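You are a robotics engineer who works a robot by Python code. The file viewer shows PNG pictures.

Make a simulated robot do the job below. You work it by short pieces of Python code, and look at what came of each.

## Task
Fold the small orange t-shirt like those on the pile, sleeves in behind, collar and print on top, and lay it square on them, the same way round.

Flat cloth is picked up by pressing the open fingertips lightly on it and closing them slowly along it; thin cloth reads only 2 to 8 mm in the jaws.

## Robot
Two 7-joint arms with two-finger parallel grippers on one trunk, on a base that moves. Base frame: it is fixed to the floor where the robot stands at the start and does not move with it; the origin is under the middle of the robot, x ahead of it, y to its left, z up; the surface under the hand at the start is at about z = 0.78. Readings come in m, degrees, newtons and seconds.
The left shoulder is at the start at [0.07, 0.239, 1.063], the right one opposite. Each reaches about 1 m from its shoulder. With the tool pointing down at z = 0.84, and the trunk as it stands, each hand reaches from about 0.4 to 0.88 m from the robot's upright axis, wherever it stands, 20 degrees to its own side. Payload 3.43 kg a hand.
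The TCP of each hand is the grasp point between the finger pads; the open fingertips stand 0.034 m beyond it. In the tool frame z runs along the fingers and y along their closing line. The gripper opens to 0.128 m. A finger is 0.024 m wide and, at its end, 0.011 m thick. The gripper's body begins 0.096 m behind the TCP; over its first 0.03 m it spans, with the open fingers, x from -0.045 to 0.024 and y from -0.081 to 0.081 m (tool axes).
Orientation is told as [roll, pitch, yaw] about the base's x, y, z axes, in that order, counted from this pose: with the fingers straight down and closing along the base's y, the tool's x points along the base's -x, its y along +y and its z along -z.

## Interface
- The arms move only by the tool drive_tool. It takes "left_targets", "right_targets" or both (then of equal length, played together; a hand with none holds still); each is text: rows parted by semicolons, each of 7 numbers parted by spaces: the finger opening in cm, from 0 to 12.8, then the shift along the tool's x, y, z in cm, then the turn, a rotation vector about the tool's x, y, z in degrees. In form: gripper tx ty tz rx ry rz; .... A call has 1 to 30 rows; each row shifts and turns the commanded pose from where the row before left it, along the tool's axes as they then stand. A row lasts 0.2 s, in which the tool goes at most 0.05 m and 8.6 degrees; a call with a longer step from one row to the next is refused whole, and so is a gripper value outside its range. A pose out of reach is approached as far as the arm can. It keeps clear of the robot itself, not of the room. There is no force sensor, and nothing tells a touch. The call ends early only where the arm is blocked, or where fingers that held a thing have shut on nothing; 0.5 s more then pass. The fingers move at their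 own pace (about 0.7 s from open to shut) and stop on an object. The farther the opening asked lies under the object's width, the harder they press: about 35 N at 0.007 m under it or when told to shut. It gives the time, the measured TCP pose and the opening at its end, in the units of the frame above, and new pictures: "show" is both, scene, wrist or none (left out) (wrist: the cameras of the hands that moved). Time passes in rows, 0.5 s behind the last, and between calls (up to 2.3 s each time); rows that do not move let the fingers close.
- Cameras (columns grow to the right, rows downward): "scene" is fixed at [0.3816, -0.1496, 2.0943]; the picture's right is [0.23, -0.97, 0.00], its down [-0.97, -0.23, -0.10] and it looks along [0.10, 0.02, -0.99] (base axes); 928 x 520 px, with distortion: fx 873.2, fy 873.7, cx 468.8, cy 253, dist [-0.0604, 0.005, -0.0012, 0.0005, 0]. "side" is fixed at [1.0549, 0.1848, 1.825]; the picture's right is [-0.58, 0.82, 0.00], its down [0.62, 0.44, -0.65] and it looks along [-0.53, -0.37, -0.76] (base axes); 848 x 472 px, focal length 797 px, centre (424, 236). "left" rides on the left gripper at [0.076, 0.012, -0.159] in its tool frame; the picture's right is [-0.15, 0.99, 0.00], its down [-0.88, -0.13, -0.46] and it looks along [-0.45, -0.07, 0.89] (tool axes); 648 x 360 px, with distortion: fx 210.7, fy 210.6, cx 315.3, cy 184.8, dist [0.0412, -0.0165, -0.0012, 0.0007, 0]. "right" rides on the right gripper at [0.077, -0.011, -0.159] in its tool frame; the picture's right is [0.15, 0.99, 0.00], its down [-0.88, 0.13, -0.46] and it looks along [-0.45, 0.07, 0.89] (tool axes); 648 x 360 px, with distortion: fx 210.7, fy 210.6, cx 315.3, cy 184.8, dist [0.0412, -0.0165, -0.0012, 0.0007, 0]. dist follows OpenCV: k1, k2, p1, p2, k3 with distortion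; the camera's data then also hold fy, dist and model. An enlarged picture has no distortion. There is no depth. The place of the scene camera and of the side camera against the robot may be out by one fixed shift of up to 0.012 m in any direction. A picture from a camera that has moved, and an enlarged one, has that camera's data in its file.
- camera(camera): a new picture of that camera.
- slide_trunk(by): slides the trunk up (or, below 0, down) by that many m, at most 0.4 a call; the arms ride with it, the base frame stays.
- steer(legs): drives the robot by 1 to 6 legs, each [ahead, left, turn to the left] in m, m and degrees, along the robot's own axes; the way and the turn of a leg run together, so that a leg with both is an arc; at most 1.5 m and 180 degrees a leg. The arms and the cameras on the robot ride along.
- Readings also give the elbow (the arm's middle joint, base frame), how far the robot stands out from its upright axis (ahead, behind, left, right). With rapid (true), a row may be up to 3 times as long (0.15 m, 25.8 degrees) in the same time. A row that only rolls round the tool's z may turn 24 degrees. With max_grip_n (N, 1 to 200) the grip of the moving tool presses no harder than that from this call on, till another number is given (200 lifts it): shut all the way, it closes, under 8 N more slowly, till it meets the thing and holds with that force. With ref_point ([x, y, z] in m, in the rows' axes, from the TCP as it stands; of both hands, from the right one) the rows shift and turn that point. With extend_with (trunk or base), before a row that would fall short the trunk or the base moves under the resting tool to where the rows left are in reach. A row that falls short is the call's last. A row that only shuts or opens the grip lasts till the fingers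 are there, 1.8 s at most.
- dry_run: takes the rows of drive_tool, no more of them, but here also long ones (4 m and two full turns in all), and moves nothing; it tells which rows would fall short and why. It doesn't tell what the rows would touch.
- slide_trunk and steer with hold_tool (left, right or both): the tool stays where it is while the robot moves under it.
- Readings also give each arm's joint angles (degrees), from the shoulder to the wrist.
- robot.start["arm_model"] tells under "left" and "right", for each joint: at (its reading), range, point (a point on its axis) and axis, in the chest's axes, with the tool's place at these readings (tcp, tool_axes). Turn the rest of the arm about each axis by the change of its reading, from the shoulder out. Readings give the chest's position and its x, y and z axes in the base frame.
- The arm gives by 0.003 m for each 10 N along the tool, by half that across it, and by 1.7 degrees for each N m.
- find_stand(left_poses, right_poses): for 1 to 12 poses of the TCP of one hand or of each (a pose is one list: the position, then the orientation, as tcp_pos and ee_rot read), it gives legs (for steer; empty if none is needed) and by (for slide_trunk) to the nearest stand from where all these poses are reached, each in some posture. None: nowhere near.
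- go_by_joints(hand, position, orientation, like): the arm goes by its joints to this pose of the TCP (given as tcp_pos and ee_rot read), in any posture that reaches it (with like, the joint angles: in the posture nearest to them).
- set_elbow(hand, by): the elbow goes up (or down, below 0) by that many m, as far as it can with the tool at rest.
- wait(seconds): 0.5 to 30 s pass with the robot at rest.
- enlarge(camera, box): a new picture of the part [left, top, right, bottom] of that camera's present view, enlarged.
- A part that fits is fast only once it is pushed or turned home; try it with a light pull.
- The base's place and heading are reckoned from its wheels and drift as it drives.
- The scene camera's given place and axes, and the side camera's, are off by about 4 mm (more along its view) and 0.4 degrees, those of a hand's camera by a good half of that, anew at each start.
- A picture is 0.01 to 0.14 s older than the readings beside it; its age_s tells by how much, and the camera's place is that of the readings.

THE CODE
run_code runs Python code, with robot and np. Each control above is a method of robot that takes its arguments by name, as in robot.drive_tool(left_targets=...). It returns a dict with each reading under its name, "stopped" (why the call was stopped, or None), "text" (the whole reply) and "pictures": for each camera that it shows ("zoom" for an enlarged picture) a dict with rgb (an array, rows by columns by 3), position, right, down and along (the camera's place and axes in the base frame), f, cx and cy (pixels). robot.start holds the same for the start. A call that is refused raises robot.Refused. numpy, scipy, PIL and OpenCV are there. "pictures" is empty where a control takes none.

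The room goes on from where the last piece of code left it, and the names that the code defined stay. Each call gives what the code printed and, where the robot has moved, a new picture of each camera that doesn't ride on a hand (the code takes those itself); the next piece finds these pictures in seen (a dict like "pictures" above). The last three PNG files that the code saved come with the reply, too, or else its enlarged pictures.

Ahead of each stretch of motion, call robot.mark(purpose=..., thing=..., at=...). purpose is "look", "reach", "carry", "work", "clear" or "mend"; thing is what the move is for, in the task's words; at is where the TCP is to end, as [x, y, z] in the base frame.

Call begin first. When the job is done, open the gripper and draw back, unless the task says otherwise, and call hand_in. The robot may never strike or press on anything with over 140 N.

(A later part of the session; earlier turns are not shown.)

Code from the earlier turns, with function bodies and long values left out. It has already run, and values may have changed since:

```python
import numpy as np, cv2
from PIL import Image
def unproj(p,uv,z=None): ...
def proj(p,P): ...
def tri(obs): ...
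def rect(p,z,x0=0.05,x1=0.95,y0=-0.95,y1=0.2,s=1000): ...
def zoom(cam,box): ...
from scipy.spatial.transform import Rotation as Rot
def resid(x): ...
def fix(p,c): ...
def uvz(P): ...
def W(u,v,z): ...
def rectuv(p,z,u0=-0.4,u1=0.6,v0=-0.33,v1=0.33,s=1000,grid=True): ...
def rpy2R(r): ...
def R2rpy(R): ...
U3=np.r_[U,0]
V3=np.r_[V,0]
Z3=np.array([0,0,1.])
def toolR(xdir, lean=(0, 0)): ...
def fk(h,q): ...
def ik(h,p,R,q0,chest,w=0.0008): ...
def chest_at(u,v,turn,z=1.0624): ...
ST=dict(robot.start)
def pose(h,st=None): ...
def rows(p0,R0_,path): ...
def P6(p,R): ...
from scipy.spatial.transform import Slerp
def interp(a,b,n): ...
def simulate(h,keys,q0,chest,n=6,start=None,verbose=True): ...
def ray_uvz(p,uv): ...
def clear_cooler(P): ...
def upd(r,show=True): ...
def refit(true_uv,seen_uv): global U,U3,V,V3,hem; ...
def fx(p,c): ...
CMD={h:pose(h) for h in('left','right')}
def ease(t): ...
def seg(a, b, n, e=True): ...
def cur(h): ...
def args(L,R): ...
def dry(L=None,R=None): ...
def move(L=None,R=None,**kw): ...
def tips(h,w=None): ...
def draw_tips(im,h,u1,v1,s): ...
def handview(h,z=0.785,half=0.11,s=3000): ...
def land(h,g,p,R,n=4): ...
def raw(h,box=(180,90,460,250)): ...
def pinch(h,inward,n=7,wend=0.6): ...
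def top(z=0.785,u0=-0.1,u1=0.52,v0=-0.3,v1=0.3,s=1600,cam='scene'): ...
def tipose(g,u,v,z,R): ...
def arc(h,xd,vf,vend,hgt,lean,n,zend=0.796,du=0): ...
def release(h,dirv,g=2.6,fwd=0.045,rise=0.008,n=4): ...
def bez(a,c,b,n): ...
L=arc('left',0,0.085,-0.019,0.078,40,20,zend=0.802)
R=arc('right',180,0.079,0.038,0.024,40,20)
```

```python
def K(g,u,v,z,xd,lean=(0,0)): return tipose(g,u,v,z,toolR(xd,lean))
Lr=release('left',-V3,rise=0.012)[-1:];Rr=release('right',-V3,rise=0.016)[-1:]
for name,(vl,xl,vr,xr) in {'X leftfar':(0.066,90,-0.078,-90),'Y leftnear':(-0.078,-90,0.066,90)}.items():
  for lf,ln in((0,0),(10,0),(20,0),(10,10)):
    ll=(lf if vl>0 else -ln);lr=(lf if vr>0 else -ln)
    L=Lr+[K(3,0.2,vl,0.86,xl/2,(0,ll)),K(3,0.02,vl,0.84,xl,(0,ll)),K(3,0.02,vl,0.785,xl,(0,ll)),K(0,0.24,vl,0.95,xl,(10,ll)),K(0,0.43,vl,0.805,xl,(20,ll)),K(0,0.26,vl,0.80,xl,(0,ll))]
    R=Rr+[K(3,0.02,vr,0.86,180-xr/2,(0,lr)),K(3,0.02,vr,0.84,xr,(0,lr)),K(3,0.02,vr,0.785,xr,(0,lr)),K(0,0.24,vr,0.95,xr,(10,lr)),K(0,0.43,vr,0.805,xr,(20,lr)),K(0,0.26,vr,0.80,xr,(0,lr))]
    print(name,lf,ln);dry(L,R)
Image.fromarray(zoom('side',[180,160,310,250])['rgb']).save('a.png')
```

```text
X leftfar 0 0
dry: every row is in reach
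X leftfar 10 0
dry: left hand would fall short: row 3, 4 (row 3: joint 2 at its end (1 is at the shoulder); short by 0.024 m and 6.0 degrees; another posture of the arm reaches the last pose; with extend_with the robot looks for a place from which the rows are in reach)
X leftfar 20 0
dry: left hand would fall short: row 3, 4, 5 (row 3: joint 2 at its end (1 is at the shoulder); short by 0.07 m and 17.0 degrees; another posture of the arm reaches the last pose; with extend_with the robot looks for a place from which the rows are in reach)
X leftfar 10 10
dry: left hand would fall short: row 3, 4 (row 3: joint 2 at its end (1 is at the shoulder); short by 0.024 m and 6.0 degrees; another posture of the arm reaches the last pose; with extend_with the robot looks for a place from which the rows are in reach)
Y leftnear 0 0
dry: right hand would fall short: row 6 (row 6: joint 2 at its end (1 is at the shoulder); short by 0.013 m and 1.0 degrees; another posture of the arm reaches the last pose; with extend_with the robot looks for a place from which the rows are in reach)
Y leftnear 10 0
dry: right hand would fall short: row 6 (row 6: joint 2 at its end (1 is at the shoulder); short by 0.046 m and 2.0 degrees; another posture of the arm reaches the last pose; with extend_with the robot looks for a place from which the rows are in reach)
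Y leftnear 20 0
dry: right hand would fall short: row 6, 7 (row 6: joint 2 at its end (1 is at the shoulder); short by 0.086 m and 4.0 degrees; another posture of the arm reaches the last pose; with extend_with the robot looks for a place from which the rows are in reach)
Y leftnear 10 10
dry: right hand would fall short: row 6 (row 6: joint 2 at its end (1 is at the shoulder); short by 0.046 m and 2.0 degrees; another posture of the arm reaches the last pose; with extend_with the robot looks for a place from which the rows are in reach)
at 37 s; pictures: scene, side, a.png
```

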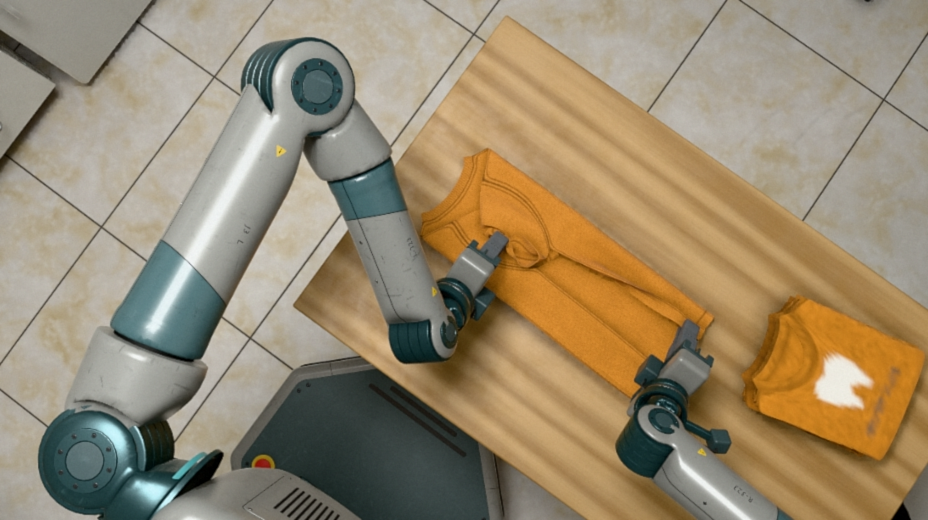

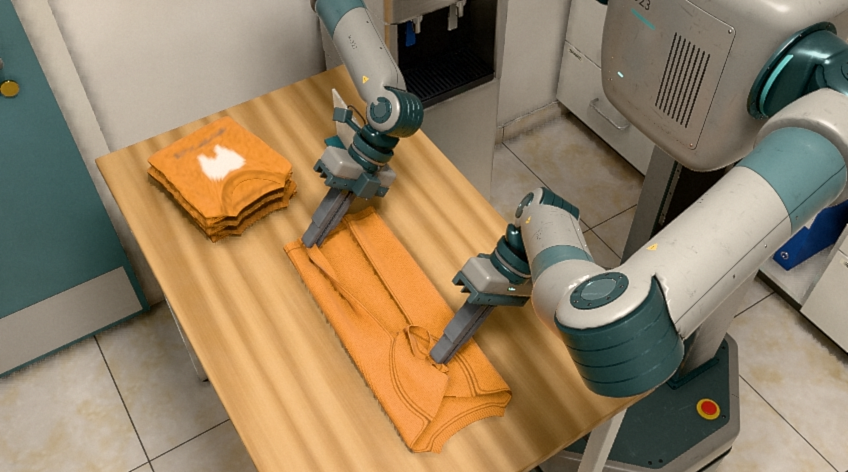

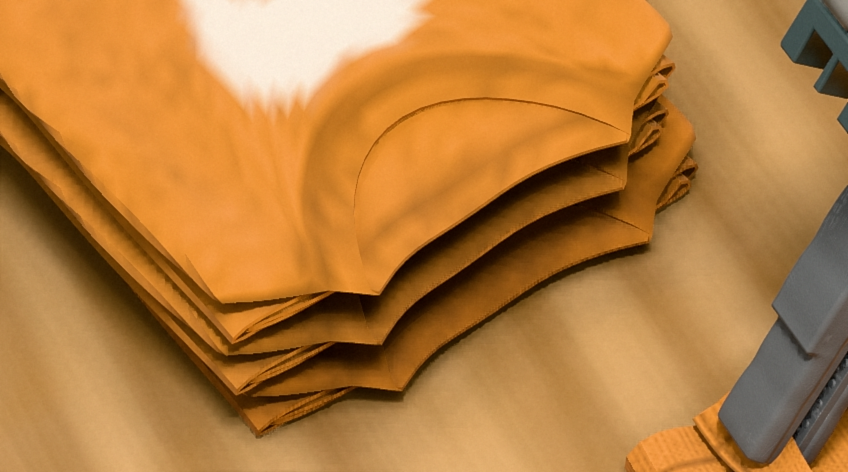

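```python
for sp in(0.02,0.08,0.10,0.12):
    print(sp);dry(Lr+[K(3,0.26,sp/2,0.86,90)],Rr+[K(3,0.26,-sp/2,0.86,270)])
def segd(a,b,c,d):
    t=np.linspace(0,1,15)[:,None];A=a+(b-a)*t;B=c+(d-c)*t
    return np.min(np.linalg.norm(A[:,None]-B[None],axis=2))
def caps(h,q,chest):
    a,b,P=fk(h,q);P=P@chest[1].T+chest[0];p=chest[1]@a+chest[0];R=chest[1]@b;T=lambda x,y,z:p+R@np.array([x,y,z])
    m=P[3]+(P[5]-P[3])*0.4
    return {'upper':(P[1],P[3],0.06),'fore1':(P[3],m,0.06),'fore2':(m,P[5],0.046),'wrist':(P[5],T(0,0,-0.17),0.052),'body':(T(0,-0.06,-0.125),T(0,0.06,-0.125),0.034),'box':(T(-0.03,0,-0.11),T(-0.03,0,-0.14),0.022),'cam':(T(0.04,0,-0.17),T(0.08,0,-0.162),0.024),'fing':(T(0,0,-0.09),T(0,0,0.02),0.025)}
def gap(qL,qR,chest):
    A=caps('left',qL,chest);B=caps('right',qR,chest)
    return min((round(segd(a[0],a[1],b[0],b[1])-a[2]-b[2],3),i,j) for i,a in A.items() for j,b in B.items())
def chest_now(): return np.array(ST['chest position']),np.array(ST['chest axes']).T
def sim2(L,R,chest=None,q=None,n=4,every=1):
    chest=chest or chest_now();q=dict(q or {h:np.array(ST[h+'_joint angles']) for h in('left','right')})
    for i,(a,b) in enumerate(zip(L,R)):
        c={};g=(9,);err=0
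        for h,k in(('left',a),('right',b)):
            x,y,_=fk(h,q[h]);c[h]=interp((chest[1]@x+chest[0],chest[1]@y),k[1:],n)
        for j in range(n):
            E={}
            for h in c: q[h],e,E[h]=ik(h,*c[h][j],q[h],chest);err=max(err,e)
            g=min(g,gap(q['left'],q['right'],chest))
        if i%every==0 or i==len(L)-1: print(i,'L',q['left'].round(0),uvz(E['left'][3]).round(2),'R',q['right'].round(0),uvz(E['right'][3]).round(2),'err %.1f'%err,g,'cooler %.2f'%clear_cooler(E['right']))
    return q
vl,vr=0.066,-0.078
for lf,ln in((0,0),(8,10)):
    L=Lr+[K(3,0.2,vl,0.86,45),K(3,0.02,vl,0.785,90),K(0,0.24,vl,0.95,90,(10,lf)),K(0,0.43,vl,0.805,90,(15,lf)),K(0,0.26,vl,0.80,90,(0,lf))]
    R=Rr+[K(3,0.02,vr,0.86,225),K(3,0.02,vr,0.785,270),K(0,0.24,vr,0.95,270,(10,-ln)),K(0,0.43,vr,0.805,270,(15,-ln)),K(0,0.26,vr,0.80,270,(0,-ln))]
    qq=sim2(L,R)
```

```text
0.02
dry: left hand would fall short: row 2 (row 2: the arm would meet the other arm; short by 0.027 m and 22.0 degrees; another posture of the arm reaches the last pose; with extend_with the robot looks for a place from which the rows are in reach)
right hand would fall short: row 2 (row 2: the arm would meet the other arm; short by 0.068 m and 27.0 degrees; another posture of the arm reaches the last pose; with extend_with the robot looks for a place from which the rows are in reach)
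0.08
dry: right hand would fall short: row 2 (row 2: the arm would meet the other arm; short by 0.05 m and 20.0 degrees; another posture of the arm reaches the last pose; with extend_with the robot looks for a place from which the rows are in reach)
0.1
dry: every row is in reach
0.12
dry: every row is in reach
0 L [  90.   12. -127.  136.   32.  -94.   46.] [ 0.57 -0.05  1.18] R [  80.   53. -115.  136.   20.  -76.   10.] [-0.29 -0.21  1.14] err 0.0 (np.float64(0.202), 'wrist', 'wrist') cooler 0.02
1 L [  94.    4. -108.   80.   98.  -73.  -60.] [ 0.5  -0.05  1.22] R [  88.   52. -100.  126.   82.  -81.   30.] [-0.29 -0.2   1.19] err 0.0 (np.float64(0.126), 'wrist', 'wrist') cooler 0.05
2 L [  75.  -20.  -90.   46.   76.  -82. -113.] [ 0.33 -0.1   1.1 ] R [  78.   51. -101.  123.   73.  -78.   74.] [-0.29 -0.2   1.14] err 1.3 (np.float64(0.029), 'fore2', 'wrist') cooler 0.03
3 L [  84.   16.  -78.   91.   87.  -90. -106.] [ 0.6  -0.06  1.16] R [ 94.  15. -92. 114.  95. -97.  98.] [-0.05 -0.06  1.23] err 0.0 (np.float64(0.034), 'fore2', 'wrist') cooler 0.24
4 L [  69.   40.  -80.   97.   83.  -76. -126.] [ 0.76 -0.15  1.08] R [ 79. -15. -99.  79.  82. -96.  95.] [ 0.17 -0.08  1.12] err 0.0 (np.float64(0.013), 'fore2', 'wrist') cooler 0.27
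5 L [  77.   13.  -90.   85.   77.  -86. -107.] [ 0.57 -0.06  1.1 ] R [ 78.  18. -97. 113.  75. -85.  96.] [-0.08 -0.08  1.11] err 0.0 (np.float64(0.022), 'fore2', 'wrist') cooler 0.21
0 L [  90.   12. -127.  136.   32.  -94.   46.] [ 0.57 -0.05  1.18] R [  80.   53. -115.  136.   20.  -76.   10.] [-0.29 -0.21  1.14] err 0.0 (np.float64(0.202), 'wrist', 'wrist') cooler 0.02
1 L [  94.    4. -108.   80.   98.  -73.  -60.] [ 0.5  -0.05  1.22] R [  88.   52. -100.  126.   82.  -81.   30.] [-0.29 -0.2   1.19] err 0.0 (np.float64(0.126), 'wrist', 'wrist') cooler 0.05
2 L [  75.  -20.  -90.   46.   76.  -82. -113.] [ 0.33 -0.1   1.1 ] R [  78.   51. -101.  123.   73.  -78.   74.] [-0.29 -0.2   1.14] err 1.3 (np.float64(0.029), 'fore2', 'wrist') cooler 0.03
3 L [  83.   14.  -77.   82.   93.  -94. -112.] [ 0.58 -0.06  1.16] R [ 94.  14. -93. 121.  86. -99. 106.] [-0.04 -0.06  1.23] err 0.0 (np.float64(0.047), 'box', 'box') cooler 0.24
4 L [  69.   37.  -77.   88.   89.  -83. -131.] [ 0.74 -0.14  1.08] R [  79.  -15. -101.   86.   74.  -98.  103.] [ 0.17 -0.08  1.12] err 0.0 (np.float64(0.054), 'fore1', 'wrist') cooler 0.27
5 L [  76.   11.  -88.   75.   84.  -90. -115.] [ 0.55 -0.06  1.1 ] R [  79.   17. -101.  120.   64.  -86.  105.] [-0.07 -0.07  1.11] err 0.0 (np.float64(0.073), 'fore1', 'wrist') cooler 0.21
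at 37 s; pictures: scene, side
```

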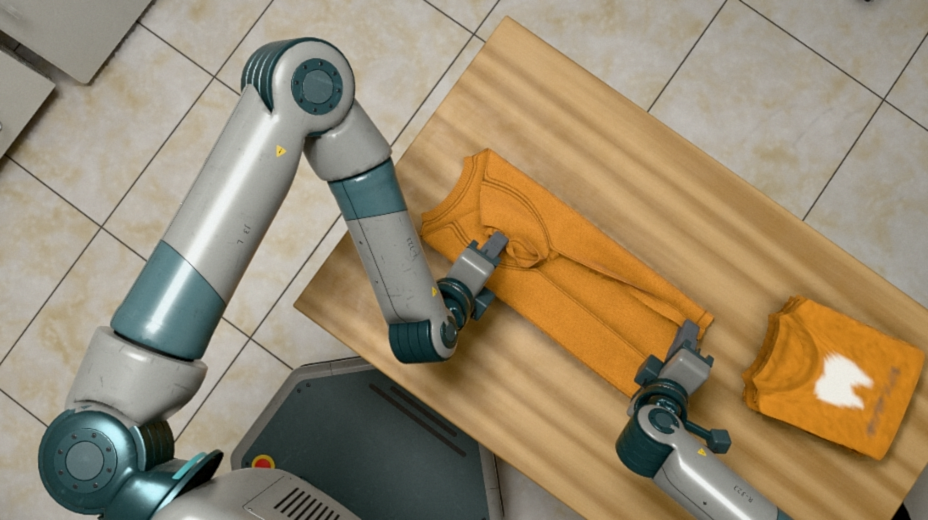

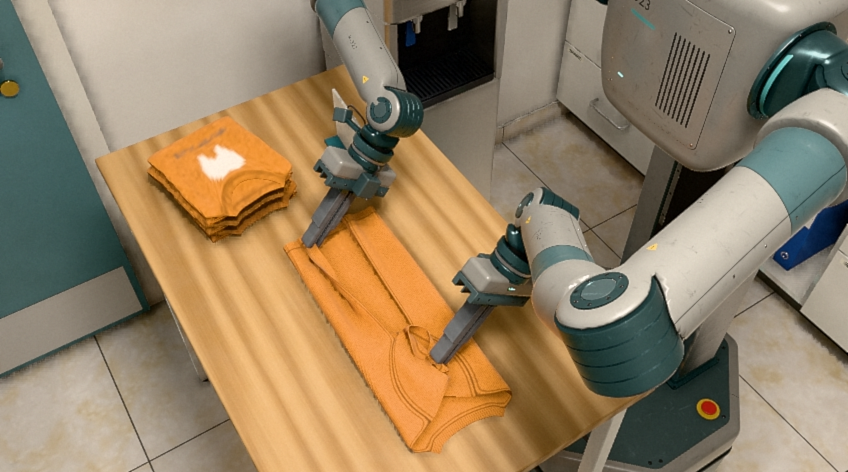

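```python
def pair(g,cu,cv,z,ang,sp,lean_along=0,out=(0,0)):
    # ang: direction (deg from +u toward +v) from the centre to the LEFT hand; lean_along: lean toward ang+90
    a=np.radians(ang);e=np.array([np.cos(a),np.sin(a)]);n=np.array([-e[1],e[0]]);c=np.array([cu,cv])
    return K(g,*(c+e*sp/2),z,ang,tuple(e*out[0]+n*lean_along)),K(g,*(c-e*sp/2),z,ang+180,tuple(-e*out[1]+n*lean_along))
def unzip(P): return [p[0] for p in P],[p[1] for p in P]
P=[pair(0,0.3,0,1.06,90,0.125,0,(8,8)),pair(0,0.26,0,1.08,45,0.125,0,(8,8)),pair(0,0.24,0,1.08,0,0.125,0,(8,8)),pair(0,0.22,0,1.08,-45,0.125,0,(8,8)),pair(0,0.2,0,1.08,-80,0.125,0,(8,8))]
q1=sim2(*unzip(P),q=qq)
for st in[(0.06,-0.50,0),(0.10,-0.48,-15),(0.12,-0.46,-25)]:
    print(st);ch=chest_at(*st,1.2024)
    P=[pair(0,-0.06,0.071,1.05,-102,0.125,0,(10,5)),pair(0,-0.17,0.095,0.96,-102,0.125,0,(10,5)),pair(0,-0.283,0.119,0.852,-102,0.125,0,(10,5)),pair(0,-0.283,0.119,0.852,-102,0.125,-20,(10,5))]
    sim2(*unzip(P),chest=ch,q=q1)
```

```text
0 L [  95.   15.  -77.   81.  100. -107. -111.] [ 0.59 -0.06  1.24] R [100.  12. -81. 113.  96. -98. 100.] [-0.03 -0.07  1.28] err 0.0 (np.float64(0.061), 'fore1', 'body') cooler 0.25
1 L [  96.   20.  -77.   89.  103. -102.  -63.] [ 0.62 -0.07  1.26] R [ 97.  26. -74. 116.  98. -99.  46.] [-0.14 -0.09  1.26] err 0.0 (np.float64(0.051), 'box', 'box') cooler 0.20
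2 L [ 99.  25. -79. 104. 103. -94.  -9.] [ 0.66 -0.08  1.27] R [  93.   30.  -70.  106.  100. -102.  -12.] [-0.16 -0.1   1.23] err 0.0 (np.float64(0.051), 'box', 'box') cooler 0.18
3 L [104.  21. -83. 113. 101. -90.  49.] [ 0.63 -0.08  1.31] R [  92.   25.  -69.   91.  100. -108.  -66.] [-0.13 -0.08  1.22] err 0.0 (np.float64(0.051), 'box', 'box') cooler 0.20
4 L [108.  11. -87. 109. 101. -90.  89.] [ 0.55 -0.07  1.34] R [  93.   19.  -71.   83.   99. -112. -103.] [-0.09 -0.07  1.23] err 0.0 (np.float64(0.055), 'box', 'box') cooler 0.22
(0.06, -0.5, 0)
0 L [108.  -2. -92.  96.  98. -89. 109.] [ 0.25 -0.03  1.33] R [  91.   22.  -73.   84.   93. -111. -129.] [-0.31 -0.03  1.22] err 0.0 (np.float64(0.004), 'body', 'fore1') cooler 0.05
1 L [ 98. -17. -97.  75.  91. -86. 104.] [ 0.14 -0.04  1.26] R [  83.   33.  -75.   84.   87. -105. -141.] [-0.39 -0.06  1.17] err 0.0 (np.float64(-0.003), 'body', 'fore1') cooler 0.02
2 L [ 79. -20. -90.  67.  68. -82.  99.] [ 0.12 -0.05  1.13] R [  76.   40.  -78.   75.   81.  -95. -158.] [-0.43 -0.09  1.13] err 7.6 (np.float64(-0.005), 'wrist', 'fore1') cooler -0.01
3 L [ 79. -20. -90.  67.  70. -93.  97.] [ 0.12 -0.05  1.13] R [  68.   41.  -62.   66.   90.  -96. -169.] [-0.44 -0.11  1.09] err 14.9 (np.float64(0.05), 'body', 'fore1') cooler -0.03
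(0.1, -0.48, -15)
0 L [109.   9. -94. 105.  99. -90. 122.] [0.24 0.05 1.34] R [  92.    7.  -75.   74.   92. -109. -139.] [-0.28 -0.07  1.23] err 0.0 (np.float64(-0.015), 'body', 'fore1') cooler 0.07
1 L [ 100.   -5. -100.   85.   92.  -85.  116.] [0.14 0.03 1.27] R [  86.   16.  -78.   73.   85. -103. -151.] [-0.34 -0.1   1.18] err 0.0 (np.float64(-0.034), 'wrist', 'fore1') cooler 0.03
2 L [ 80. -20. -90.  54.  71. -88. 101.] [ 0.04 -0.03  1.14] R [  79.   21.  -81.   60.   80.  -94. -168.] [-0.37 -0.12  1.13] err 1.2 (np.float64(-0.073), 'wrist', 'fore1') cooler -0.00
3 L [ 80. -20. -90.  53.  73. -99.  99.] [ 0.04 -0.03  1.14] R [  75.   26.  -72.   61.   90.  -93. -169.] [-0.4  -0.14  1.11] err 8.5 (np.float64(-0.056), 'wrist', 'fore1') cooler -0.02
(0.12, -0.46, -25)
0 L [110.  17. -95. 112. 100. -90. 131.] [0.23 0.1  1.34] R [  93.   -3.  -76.   69.   91. -108. -145.] [-0.26 -0.09  1.24] err 0.0 (np.float64(-0.022), 'body', 'fore1') cooler 0.08
1 L [ 101.    4. -101.   93.   92.  -86.  125.] [0.13 0.08 1.28] R [  87.    6.  -80.   66.   85. -102. -157.] [-0.31 -0.12  1.19] err 0.0 (np.float64(-0.054), 'wrist', 'fore1') cooler 0.04
2 L [  89.  -13. -105.   61.   88.  -80.  111.] [0.02 0.02 1.19] R [  86.   11.  -96.   57.   90.  -86. -169.] [-0.35 -0.13  1.17] err 1.7 (np.float64(-0.085), 'wrist', 'fore1') cooler 0.02
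3 L [  81.  -20.  -90.   42.   75. -103.   99.] [-0.01 -0.02  1.14] R [  77.   16.  -76.   58.   90.  -91. -169.] [-0.38 -0.16  1.12] err 6.3 (np.float64(-0.089), 'wrist', 'fore2') cooler -0.02
at 37 s; pictures: none, as the robot has not moved
```

```python
vn,vf=-0.078,0.066
L=Lr+[K(3,0.2,vn,0.86,-45),K(3,0.02,vn,0.785,-90),K(0,0.24,vn,0.95,-90,(5,-8)),K(0,0.43,vn,0.805,-90,(8,-8)),K(0,0.26,-0.065,0.80,-90,(0,-5))]
R=Rr+[K(3,0.02,vf,0.86,135),K(3,0.02,vf,0.785,90,(0,6)),K(0,0.24,vf,0.95,90,(5,4)),K(0,0.43,vf,0.805,90,(8,0)),K(0,0.26,0.06,0.80,90,(0,5))]
qq=sim2(L,R);dry(L,R)
P=[pair(0,0.3,0,1.06,-90,0.125,0,(5,5)),pair(0,0.26,0,1.08,-45,0.125,0,(5,5)),pair(0,0.24,0,1.08,0,0.125,0,(5,5)),pair(0,0.24,0,1.08,35,0.125,0,(5,5))]
q1=sim2(*unzip(P),q=qq)
for st in[(0.15,-0.48,-30),(0.18,-0.45,-40),(0.22,-0.42,-45),(0.22,-0.42,-55),(0.12,-0.46,-45)]:
    print(st);ch=chest_at(*st,1.2024)
    P=[pair(0,-0.06,0.071,1.05,78,0.125,0,(5,5)),pair(0,-0.17,0.095,0.96,78,0.125,0,(3,5)),pair(0,-0.283,0.119,0.852,78,0.125,0,(0,5)),pair(0,-0.283,0.119,0.852,78,0.125,15,(0,5))]
    sim2(*unzip(P),chest=ch,q=q1)
```

```text
0 L [  90.   12. -127.  136.   32.  -94.   46.] [ 0.57 -0.05  1.18] R [  80.   53. -115.  136.   20.  -76.   10.] [-0.29 -0.21  1.14] err 0.0 (np.float64(0.202), 'wrist', 'wrist') cooler 0.02
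1 L [ 85.   8. -96. 107.  83. -85.  55.] [ 0.54 -0.05  1.16] R [  97.   40. -112.   98.   93.  -72.  -79.] [-0.23 -0.14  1.23] err 0.0 (np.float64(0.126), 'wrist', 'wrist') cooler 0.13
2 L [ 76. -16. -97.  75.  78. -84.  93.] [ 0.35 -0.09  1.1 ] R [  89.   37. -112.   89.   95.  -71. -130.] [-0.2  -0.12  1.18] err 0.0 (np.float64(0.034), 'wrist', 'fore2') cooler 0.13
3 L [ 90.  17. -87. 121.  82. -90. 105.] [ 0.6  -0.06  1.2 ] R [ 102.   12. -105.   84.  105.  -85. -111.] [-0.03 -0.06  1.28] err 0.0 (np.float64(0.048), 'wrist', 'fore2') cooler 0.25
4 L [ 76.  47. -97. 130.  63. -75.  87.] [ 0.8  -0.17  1.12] R [  82.  -15. -100.   54.   85.  -86. -110.] [ 0.17 -0.08  1.14] err 0.0 (np.float64(0.06), 'box', 'box') cooler 0.27
5 L [ 77.  17. -97. 113.  69. -87.  99.] [ 0.6  -0.07  1.1 ] R [  81.   13.  -97.   81.   87.  -82. -112.] [-0.04 -0.06  1.13] err 0.0 (np.float64(0.046), 'box', 'box') cooler 0.23
dry: every row is in reach
0 L [  99.   21.  -79.  117.   99. -100.   97.] [ 0.63 -0.07  1.27] R [ 100.    8.  -86.   77.  104.  -99. -110.] [-0.   -0.06  1.28] err 0.0 (np.float64(0.046), 'box', 'box') cooler 0.27
1 L [  97.   23.  -74.  113.   99. -101.   47.] [ 0.65 -0.08  1.26] R [104.  22. -88.  91. 108. -95. -65.] [-0.1  -0.09  1.3 ] err 0.0 (np.float64(0.036), 'box', 'box') cooler 0.23
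2 L [  94.   22.  -71.  103.   99. -104.   -7.] [ 0.64 -0.07  1.24] R [108.  30. -92. 106. 108. -88. -15.] [-0.16 -0.12  1.32] err 0.0 (np.float64(0.036), 'box', 'box') cooler 0.20
3 L [  93.   18.  -71.   92.   97. -107.  -48.] [ 0.61 -0.06  1.23] R [113.  30. -95. 114. 108. -83.  27.] [-0.16 -0.13  1.35] err 0.0 (np.float64(0.04), 'box', 'box') cooler 0.21
(0.15, -0.48, -30)
0 L [  90.   28.  -71.   88.   94. -108.  -76.] [0.28 0.13 1.21] R [111.  12. -98. 101. 106. -79.  45.] [-0.34 -0.22  1.35] err 0.0 (np.float64(0.045), 'box', 'box') cooler 0.06
1 L [ 86.  13. -77.  68.  85. -99. -84.] [0.17 0.1  1.18] R [ 102.   20. -104.   97.   98.  -75.   32.] [-0.39 -0.25  1.29] err 0.0 (np.float64(0.041), 'box', 'box') cooler 0.02
2 L [  83.  -17.  -85.   10.   82.  -84. -111.] [-0.01 -0.03  1.16] R [  93.   25. -108.   83.   93.  -69.   16.] [-0.42 -0.27  1.21] err 0.2 (np.float64(0.033), 'box', 'box') cooler 0.00
3 L [  83.  -19.  -84.   10.   76.  -93. -109.] [-0.02 -0.05  1.16] R [  88.   26. -101.   72.  107.  -72.   -0.] [-0.43 -0.28  1.18] err 5.2 (np.float64(0.025), 'wrist', 'wrist') cooler -0.01
(0.18, -0.45, -40)
0 L [  88.   38.  -69.   99.   97. -108.  -66.] [0.27 0.18 1.2 ] R [110.   6. -96.  99. 106. -79.  39.] [-0.32 -0.25  1.35] err 0.0 (np.float64(0.046), 'box', 'box') cooler 0.07
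1 L [  84.   25.  -75.   80.   85. -100.  -74.] [0.18 0.16 1.17] R [ 101.   13. -102.   92.   99.  -75.   25.] [-0.36 -0.27  1.28] err 0.0 (np.float64(0.041), 'box', 'box') cooler 0.03
2 L [ 80.   5. -81.  45.  77. -89. -89.] [0.05 0.08 1.14] R [  91.   15. -106.   76.   95.  -70.    8.] [-0.38 -0.28  1.21] err 0.0 (np.float64(0.034), 'box', 'box') cooler 0.01
3 L [  83.  -12.  -83.   10.   76.  -96. -106.] [-0.03 -0.01  1.15] R [  86.   15. -100.   63.  108.  -76.   -8.] [-0.38 -0.28  1.17] err 2.4 (np.float64(0.028), 'box', 'box') cooler -0.01
(0.22, -0.42, -45)
0 L [  88.   39.  -69.  102.   97. -107.  -59.] [0.27 0.22 1.2 ] R [110.   7. -96. 100. 106. -79.  34.] [-0.3  -0.27  1.35] err 0.0 (np.float64(0.046), 'box', 'box') cooler 0.08
1 L [  84.   26.  -75.   82.   86. -100.  -68.] [0.18 0.19 1.17] R [ 101.   13. -102.   91.   99.  -76.   20.] [-0.34 -0.29  1.28] err 0.0 (np.float64(0.041), 'box', 'box') cooler 0.04
2 L [ 80.   8. -81.  47.  77. -89. -84.] [0.06 0.11 1.13] R [  91.   14. -105.   73.   95.  -71.    1.] [-0.34 -0.29  1.2 ] err 0.0 (np.float64(0.034), 'box', 'box') cooler 0.01
3 L [  83.  -10.  -84.   10.   78.  -97. -103.] [-0.03  0.01  1.15] R [ 86.  12. -99.  57. 108. -79. -15.] [-0.34 -0.28  1.17] err 2.1 (np.float64(0.03), 'box', 'box') cooler -0.01
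(0.22, -0.42, -55)
0 L [  87.   53.  -67.  110.  100. -107.  -54.] [0.26 0.24 1.2 ] R [109.  -4. -94.  91. 107. -80.  27.] [-0.26 -0.29  1.34] err 0.0 (np.float64(0.046), 'box', 'box') cooler 0.08
1 L [  82.   41.  -73.   93.   87. -101.  -63.] [0.17 0.22 1.16] R [ 100.   -0. -100.   81.  101.  -76.   13.] [-0.3  -0.31  1.27] err 0.0 (np.float64(0.041), 'box', 'box') cooler 0.05
2 L [ 78.  25. -78.  64.  77. -91. -75.] [0.07 0.17 1.12] R [  89.   -2. -104.   59.   98.  -73.   -7.] [-0.3  -0.3   1.19] err 0.0 (np.float64(0.034), 'box', 'box') cooler 0.00
3 L [  81.   10.  -82.   34.   80. -101.  -90.] [-0.02  0.1   1.14] R [ 84.  -7. -97.  36. 108. -83. -26.] [-0.27 -0.27  1.16] err 0.0 (np.float64(0.034), 'box', 'box') cooler 0.00
(0.12, -0.46, -45)
0 L [  86.   53.  -66.  109.  100. -108.  -65.] [0.27 0.19 1.2 ] R [111.  -6. -95.  93. 107. -79.  40.] [-0.32 -0.25  1.35] err 0.0 (np.float64(0.046), 'box', 'box') cooler 0.06
1 L [  81.   40.  -72.   94.   87. -101.  -70.] [0.18 0.18 1.16] R [ 102.    1. -102.   88.  100.  -75.   28.] [-0.37 -0.27  1.29] err 0.0 (np.float64(0.041), 'box', 'box') cooler 0.02
2 L [ 77.  24. -78.  69.  77. -92. -79.] [0.07 0.14 1.12] R [  92.    4. -107.   73.   96.  -70.   11.] [-0.4  -0.28  1.21] err 0.0 (np.float64(0.034), 'box', 'box') cooler 0.00
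3 L [  80.   11.  -82.   45.   79. -102.  -90.] [-0.02  0.09  1.13] R [  86.    5. -100.   61.  108.  -75.   -4.] [-0.4  -0.28  1.17] err 0.0 (np.float64(0.034), 'box', 'box') cooler -0.01
at 37 s; pictures: scene, side
```

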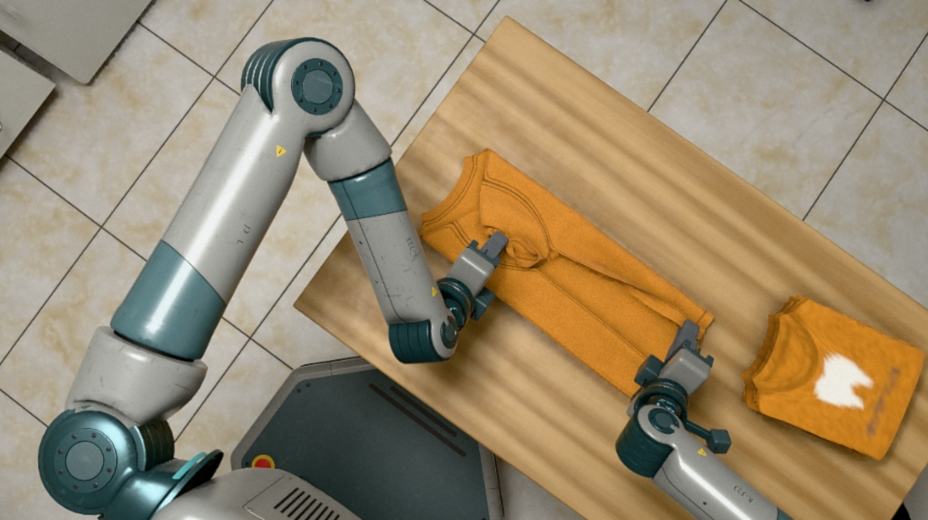

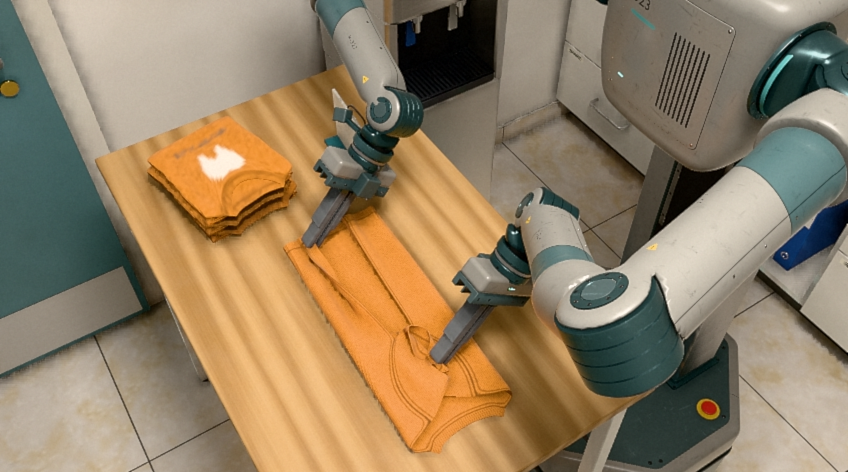

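```python
L=release('left',-V3,fwd=0.05,rise=0.008);R=release('right',-V3,fwd=0.04,rise=0.014)
L+=bez(L[-1],W(0.26,-0.10,0.93),K(3.4,0.021,-0.078,0.83,-90),16)
Rend=K(3.4,0.021,0.067,0.83,90,(0,4))
R+=bez(R[-1],W(0.021,0.03,0.93),(3.4,Rend[1]+[0,0,0.01],Rend[2]),14)
R+=seg(R[-1],Rend,2,False)
robot.mark(purpose='reach',thing='small orange t-shirt, both hem corners',at=[float(x) for x in W(0.021,-0.078,0.82)])
sim2(L,R,n=1,every=3)
if 'every row' in dry(L,R):
    r=move(L,R)
    Image.fromarray(np.hstack([handview('left',0.789),handview('right',0.789)])).save('a.png')
    Image.fromarray(top(0.788,-0.08,0.5,-0.2,0.2,1900)).save('b.png')
```

```text
0 L [  90.   14. -128.  130.   31.  -87.   42.] [ 0.59 -0.06  1.18] R [  80.   50. -115.  128.   21.  -70.    9.] [-0.28 -0.2   1.14] err 0.0 (np.float64(0.202), 'box', 'wrist') cooler 0.04
3 L [  90.   14. -127.  131.   32.  -88.   43.] [ 0.58 -0.06  1.18] R [  81.   51. -114.  130.   21.  -71.    9.] [-0.29 -0.2   1.14] err 0.0 (np.float64(0.202), 'wrist', 'wrist') cooler 0.03
6 L [  89.   12. -127.  137.   32.  -95.   47.] [ 0.57 -0.05  1.17] R [  80.   52. -115.  135.   20.  -75.   10.] [-0.29 -0.21  1.14] err 0.0 (np.float64(0.204), 'box', 'wrist') cooler 0.03
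9 L [  88.   11. -117.  134.   44.  -98.   54.] [ 0.56 -0.05  1.17] R [  90.   54. -118.  132.   35.  -63.  -10.] [-0.3  -0.21  1.19] err 0.0 (np.float64(0.193), 'box', 'box') cooler 0.04
12 L [  86.    7. -106.  126.   59. -100.   64.] [ 0.53 -0.05  1.16] R [ 102.   52. -123.  123.   61.  -52.  -47.] [-0.29 -0.2   1.24] err 0.0 (np.float64(0.166), 'box', 'box') cooler 0.08
15 L [  83.    1.  -97.  113.   68. -100.   76.] [ 0.48 -0.05  1.14] R [ 104.   46. -123.  111.   87.  -54.  -89.] [-0.26 -0.17  1.26] err 0.0 (np.float64(0.124), 'box', 'box') cooler 0.11
18 L [ 78.  -7. -91.  97.  73. -98.  86.] [ 0.42 -0.07  1.11] R [ 102.   40. -121.   99.   98.  -63. -118.] [-0.22 -0.14  1.26] err 0.0 (np.float64(0.082), 'box', 'box') cooler 0.14
21 L [ 75. -14. -88.  82.  73. -95.  92.] [ 0.37 -0.09  1.09] R [ 100.   36. -121.   93.  101.  -67. -129.] [-0.2  -0.12  1.25] err 0.0 (np.float64(0.042), 'wrist', 'fore2') cooler 0.15
22 L [ 74. -16. -87.  78.  73. -93.  93.] [ 0.36 -0.09  1.09] R [  99.   36. -122.   93.  100.  -66. -129.] [-0.2  -0.12  1.24] err 0.0 (np.float64(0.03), 'wrist', 'fore2') cooler 0.15
dry: every row is in reach
Traceback (most recent call last):
  File "code28", line 10, in <module>
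    r=move(L,R)
  File "code14", line 38, in move
    r=robot.drive_tool(**args(L,R),**kw);upd(r)
Refused: row 14 steps farther than a row can; nothing moved
at 37 s; pictures: scene, side
```

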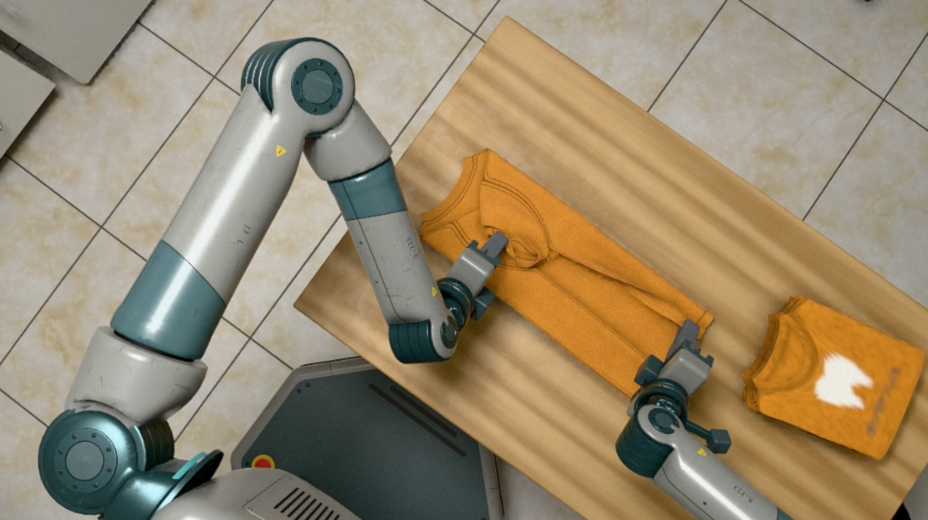

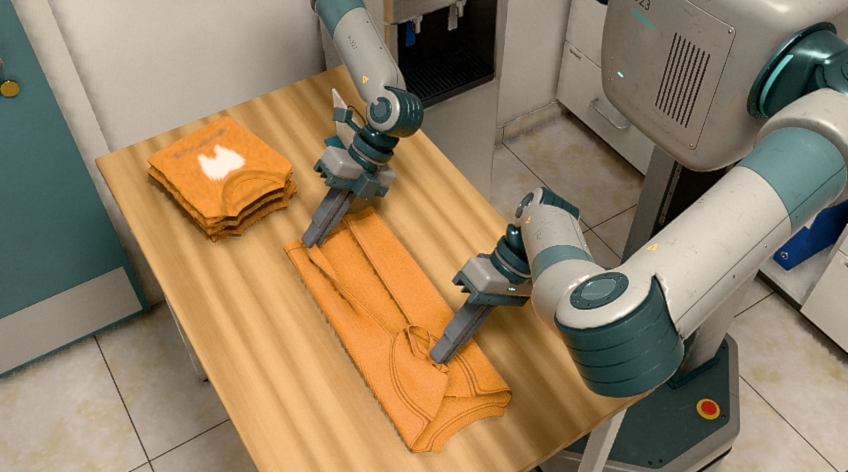

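```python
def hand_pts(p,R):
    b=[(x,y,z) for x in(-0.024,0.024) for y in np.linspace(-0.081,0.081,9) for z in(-0.096,-0.15)]+[(-0.047,y,z) for y in(-0.022,0.022) for z in(-0.096,-0.15)]
    b+=[(0.076+x,y,-0.159+z) for x in(-0.02,0.028) for y in(-0.032,0.032) for z in(-0.025,0.015)]
    b+=[(0.055*np.cos(a),0.055*np.sin(a),z) for a in np.linspace(0,6.28,12) for z in(-0.16,-0.2,-0.26)]
    b+=[(x,y,z) for x in(-0.012,0.012) for y in(-0.04,0.04) for z in(-0.06,-0.02)]
    return p+np.array(b)@R.T
def sign_clear(path):
    best=9
    for g,p,R in path:
        for X in hand_pts(p,R):
            u,v,z=uvz(X);t=np.clip((u+0.038)/(-0.165),0,1)
            best=min(best,np.linalg.norm([u-(-0.038-0.165*t),max(abs(v-(-0.121-0.015*t))-0.003,0),max(z-0.902,0)]))
    return round(float(best),3)
def steps(h,path):
    p0,R0_=CMD[h];m=[0,0]
    for g,p,R in path:
        m=[max(m[0],np.linalg.norm(p-p0)),max(m[1],np.degrees(Rot.from_matrix(R0_.T@R).magnitude()))];p0,R0_=p,R
    return np.round(m,3)
L=release('left',-V3,fwd=0.05,rise=0.008);R=release('right',-V3,fwd=0.036,rise=0.016)
L+=bez(L[-1],W(0.26,-0.10,0.93),K(3.4,0.021,-0.078,0.83,-90),17)
R+=bez(R[-1],W(0.035,0.03,0.94),Rend,17)
print(steps('left',L),steps('right',R),sign_clear(L),sign_clear(R),sign_clear([K(3.4,0.021,-0.078,0.783,-90)]))
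if sign_clear(R)>0.012 and 'every row' in dry(L,R):
    r=move(L,R)
    Image.fromarray(np.hstack([handview('left',0.789),handview('right',0.789)])).save('a.png')
    Image.fromarray(top(0.788,-0.08,0.5,-0.2,0.2,1900)).save('b.png')
```

```text
[0.026 7.107] [0.01  7.206] 0.034 0.016 0.02
dry: every row is in reach
stopped: None t 42.9
left uvz [ 0.0222 -0.0792  0.8656] rot [-0.1, 0.2, -22.9] w 0.0323 q [76.4, -14.9, -90.4, 79.4, 76.5, -90.5, 95.0] elb [ 0.36 -0.09  1.11]
right uvz [0.0213 0.0698 0.8632] rot [0.0, -4.0, 157.1] w 0.0346 q [100.3, 35.5, -122.8, 93.8, 100.7, -65.4, -128.0] elb [-0.2  -0.12  1.25]
left meas-cmd mm (u,v,z) [ 1.2 -1.2  1.6] deg 0.30
right meas-cmd mm (u,v,z) [ 0.3  0.4 -0.7] deg 0.20
at 43 s; pictures: scene, side, a.png, b.png
```

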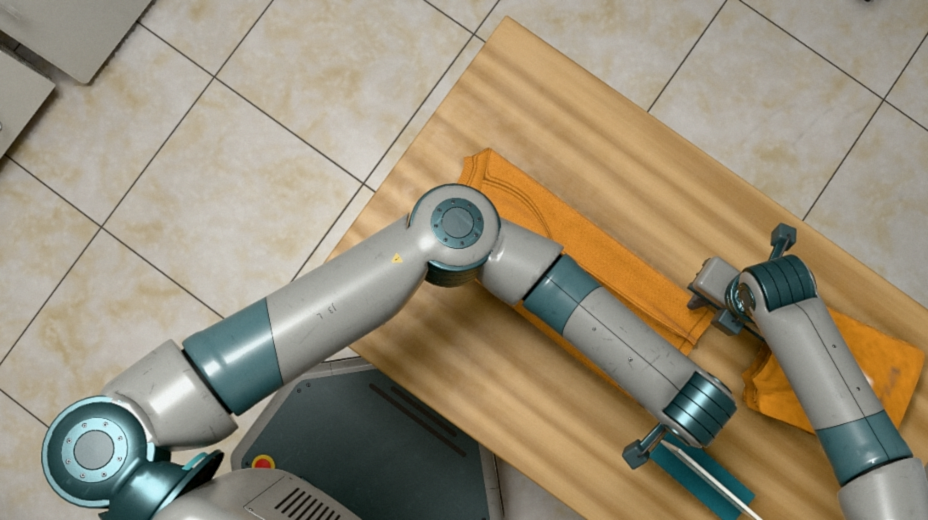

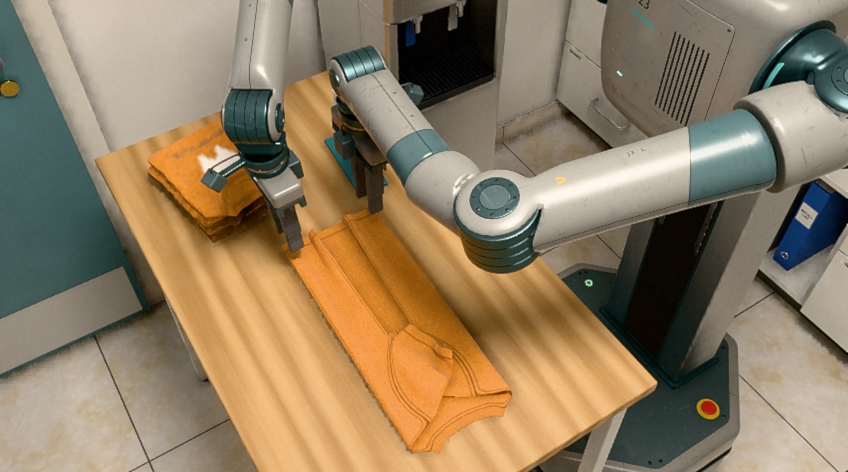

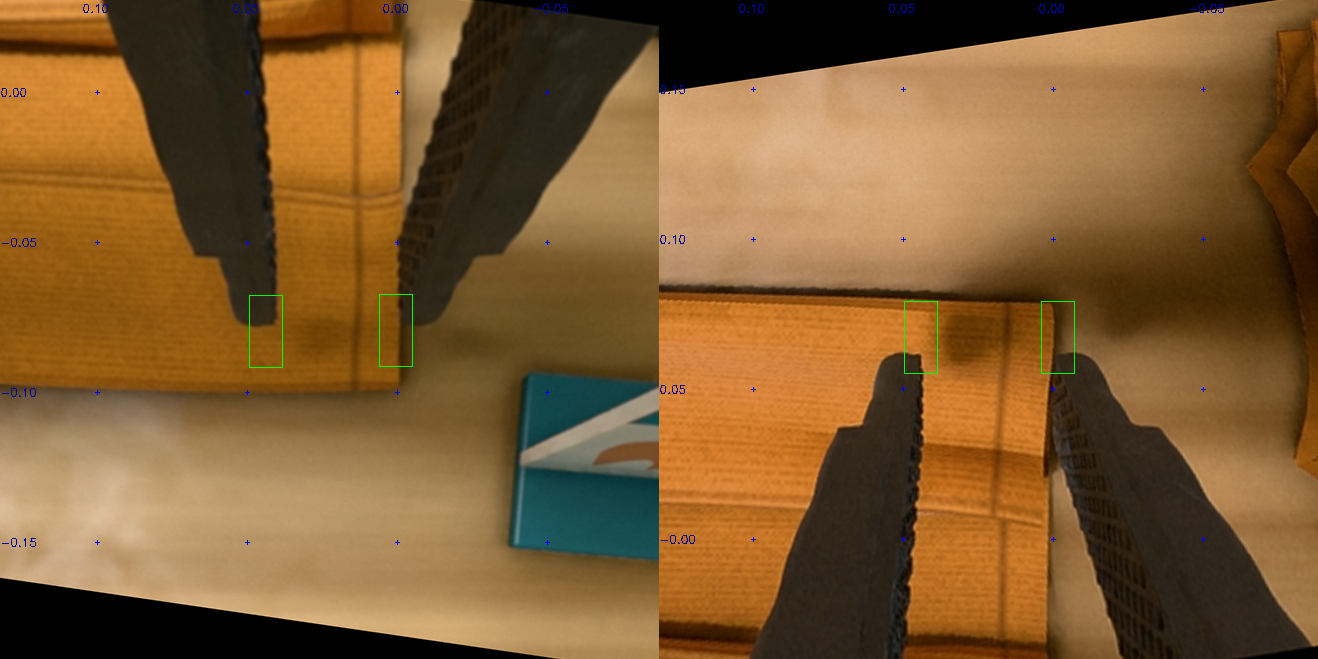

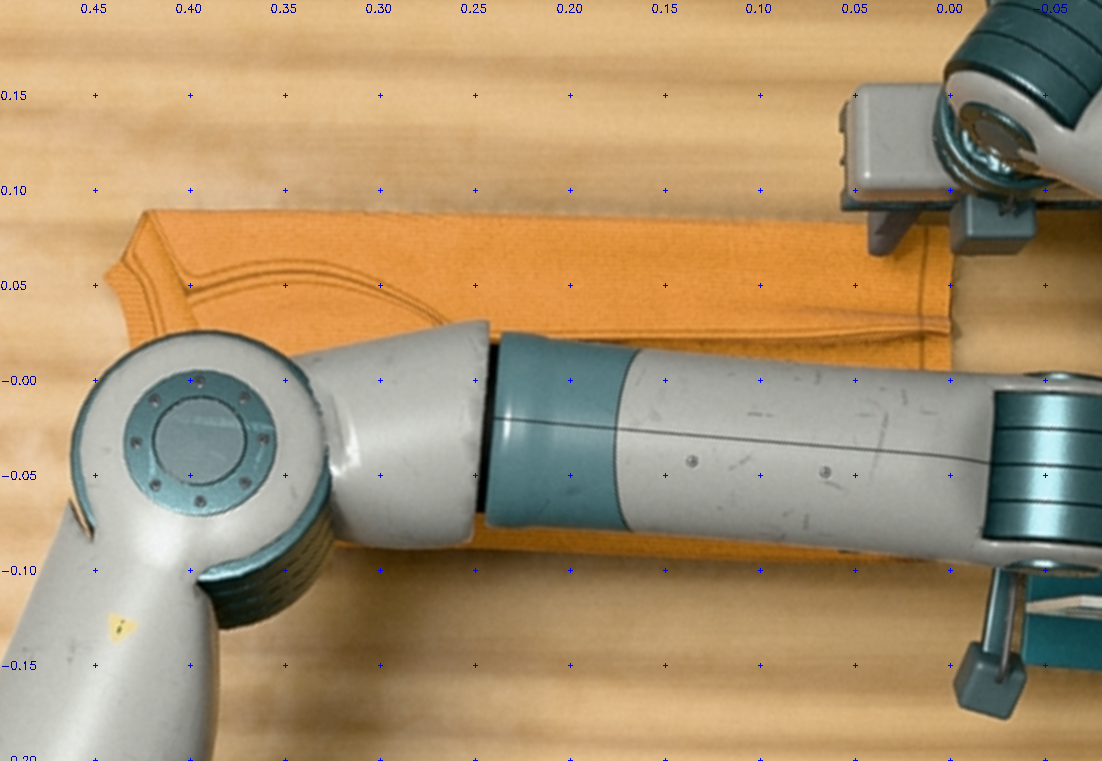

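```python
a=K(3.4,0.0215,-0.081,0.7815,-90);b=K(3.4,0.0225,0.0655,0.7822,90,(0,2))
L=land('left',*a,3);R=land('right',*b,3)
print(sign_clear(L))
if 'every row' in dry(L,R):
    r=move(L,R)
    im1=np.hstack([raw('left'),raw('right')])
    robot.mark(purpose='work',thing='small orange t-shirt: pinch the hem and fold it up to the shoulders',at=[float(x) for x in W(0.43,-0.075,0.84)])
    r=move(pinch('left',U3,wend=0.7),pinch('right',U3,wend=0.7))
    Image.fromarray(np.vstack([im1,np.hstack([raw('left'),raw('right')])])).save('a.png')
    Image.fromarray(zoom('side',[260,170,540,470])['rgb']).save('b.png')
```

```text
0.016
dry: every row is in reach
stopped: None t 44.8
left uvz [ 0.0222 -0.0819  0.819 ] rot [-0.2, 0.1, -22.9] w 0.0323 q [72.6, -15.1, -93.1, 77.4, 73.1, -87.6, 93.8] elb [ 0.36 -0.09  1.08]
right uvz [0.0227 0.0668 0.8186] rot [0.0, -1.9, 157.0] w 0.0334 q [96.8, 35.0, -124.5, 94.1, 95.6, -60.3, -125.1] elb [-0.2  -0.12  1.23]
left meas-cmd mm (u,v,z) [ 0.7 -0.9  3.5] deg 0.30
right meas-cmd mm (u,v,z) [0.2 0.1 2.4] deg 0.14
stopped: None t 47.0
left uvz [ 0.0351 -0.0827  0.8192] rot [-0.1, -0.1, -23.1] w 0.003 q [72.6, -13.2, -93.1, 80.3, 72.8, -88.0, 94.7] elb [ 0.38 -0.09  1.08]
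right uvz [0.0346 0.0669 0.8183] rot [0.1, -1.7, 156.8] w 0.003 q [96.6, 33.8, -124.1, 94.2, 95.2, -60.4, -123.3] elb [-0.19 -0.12  1.23]
left meas-cmd mm (u,v,z) [ 0.1 -1.7  3.7] deg 0.14
right meas-cmd mm (u,v,z) [-1.4  0.2  2.1] deg 0.33
at 47 s; pictures: scene, side, a.png, b.png
```

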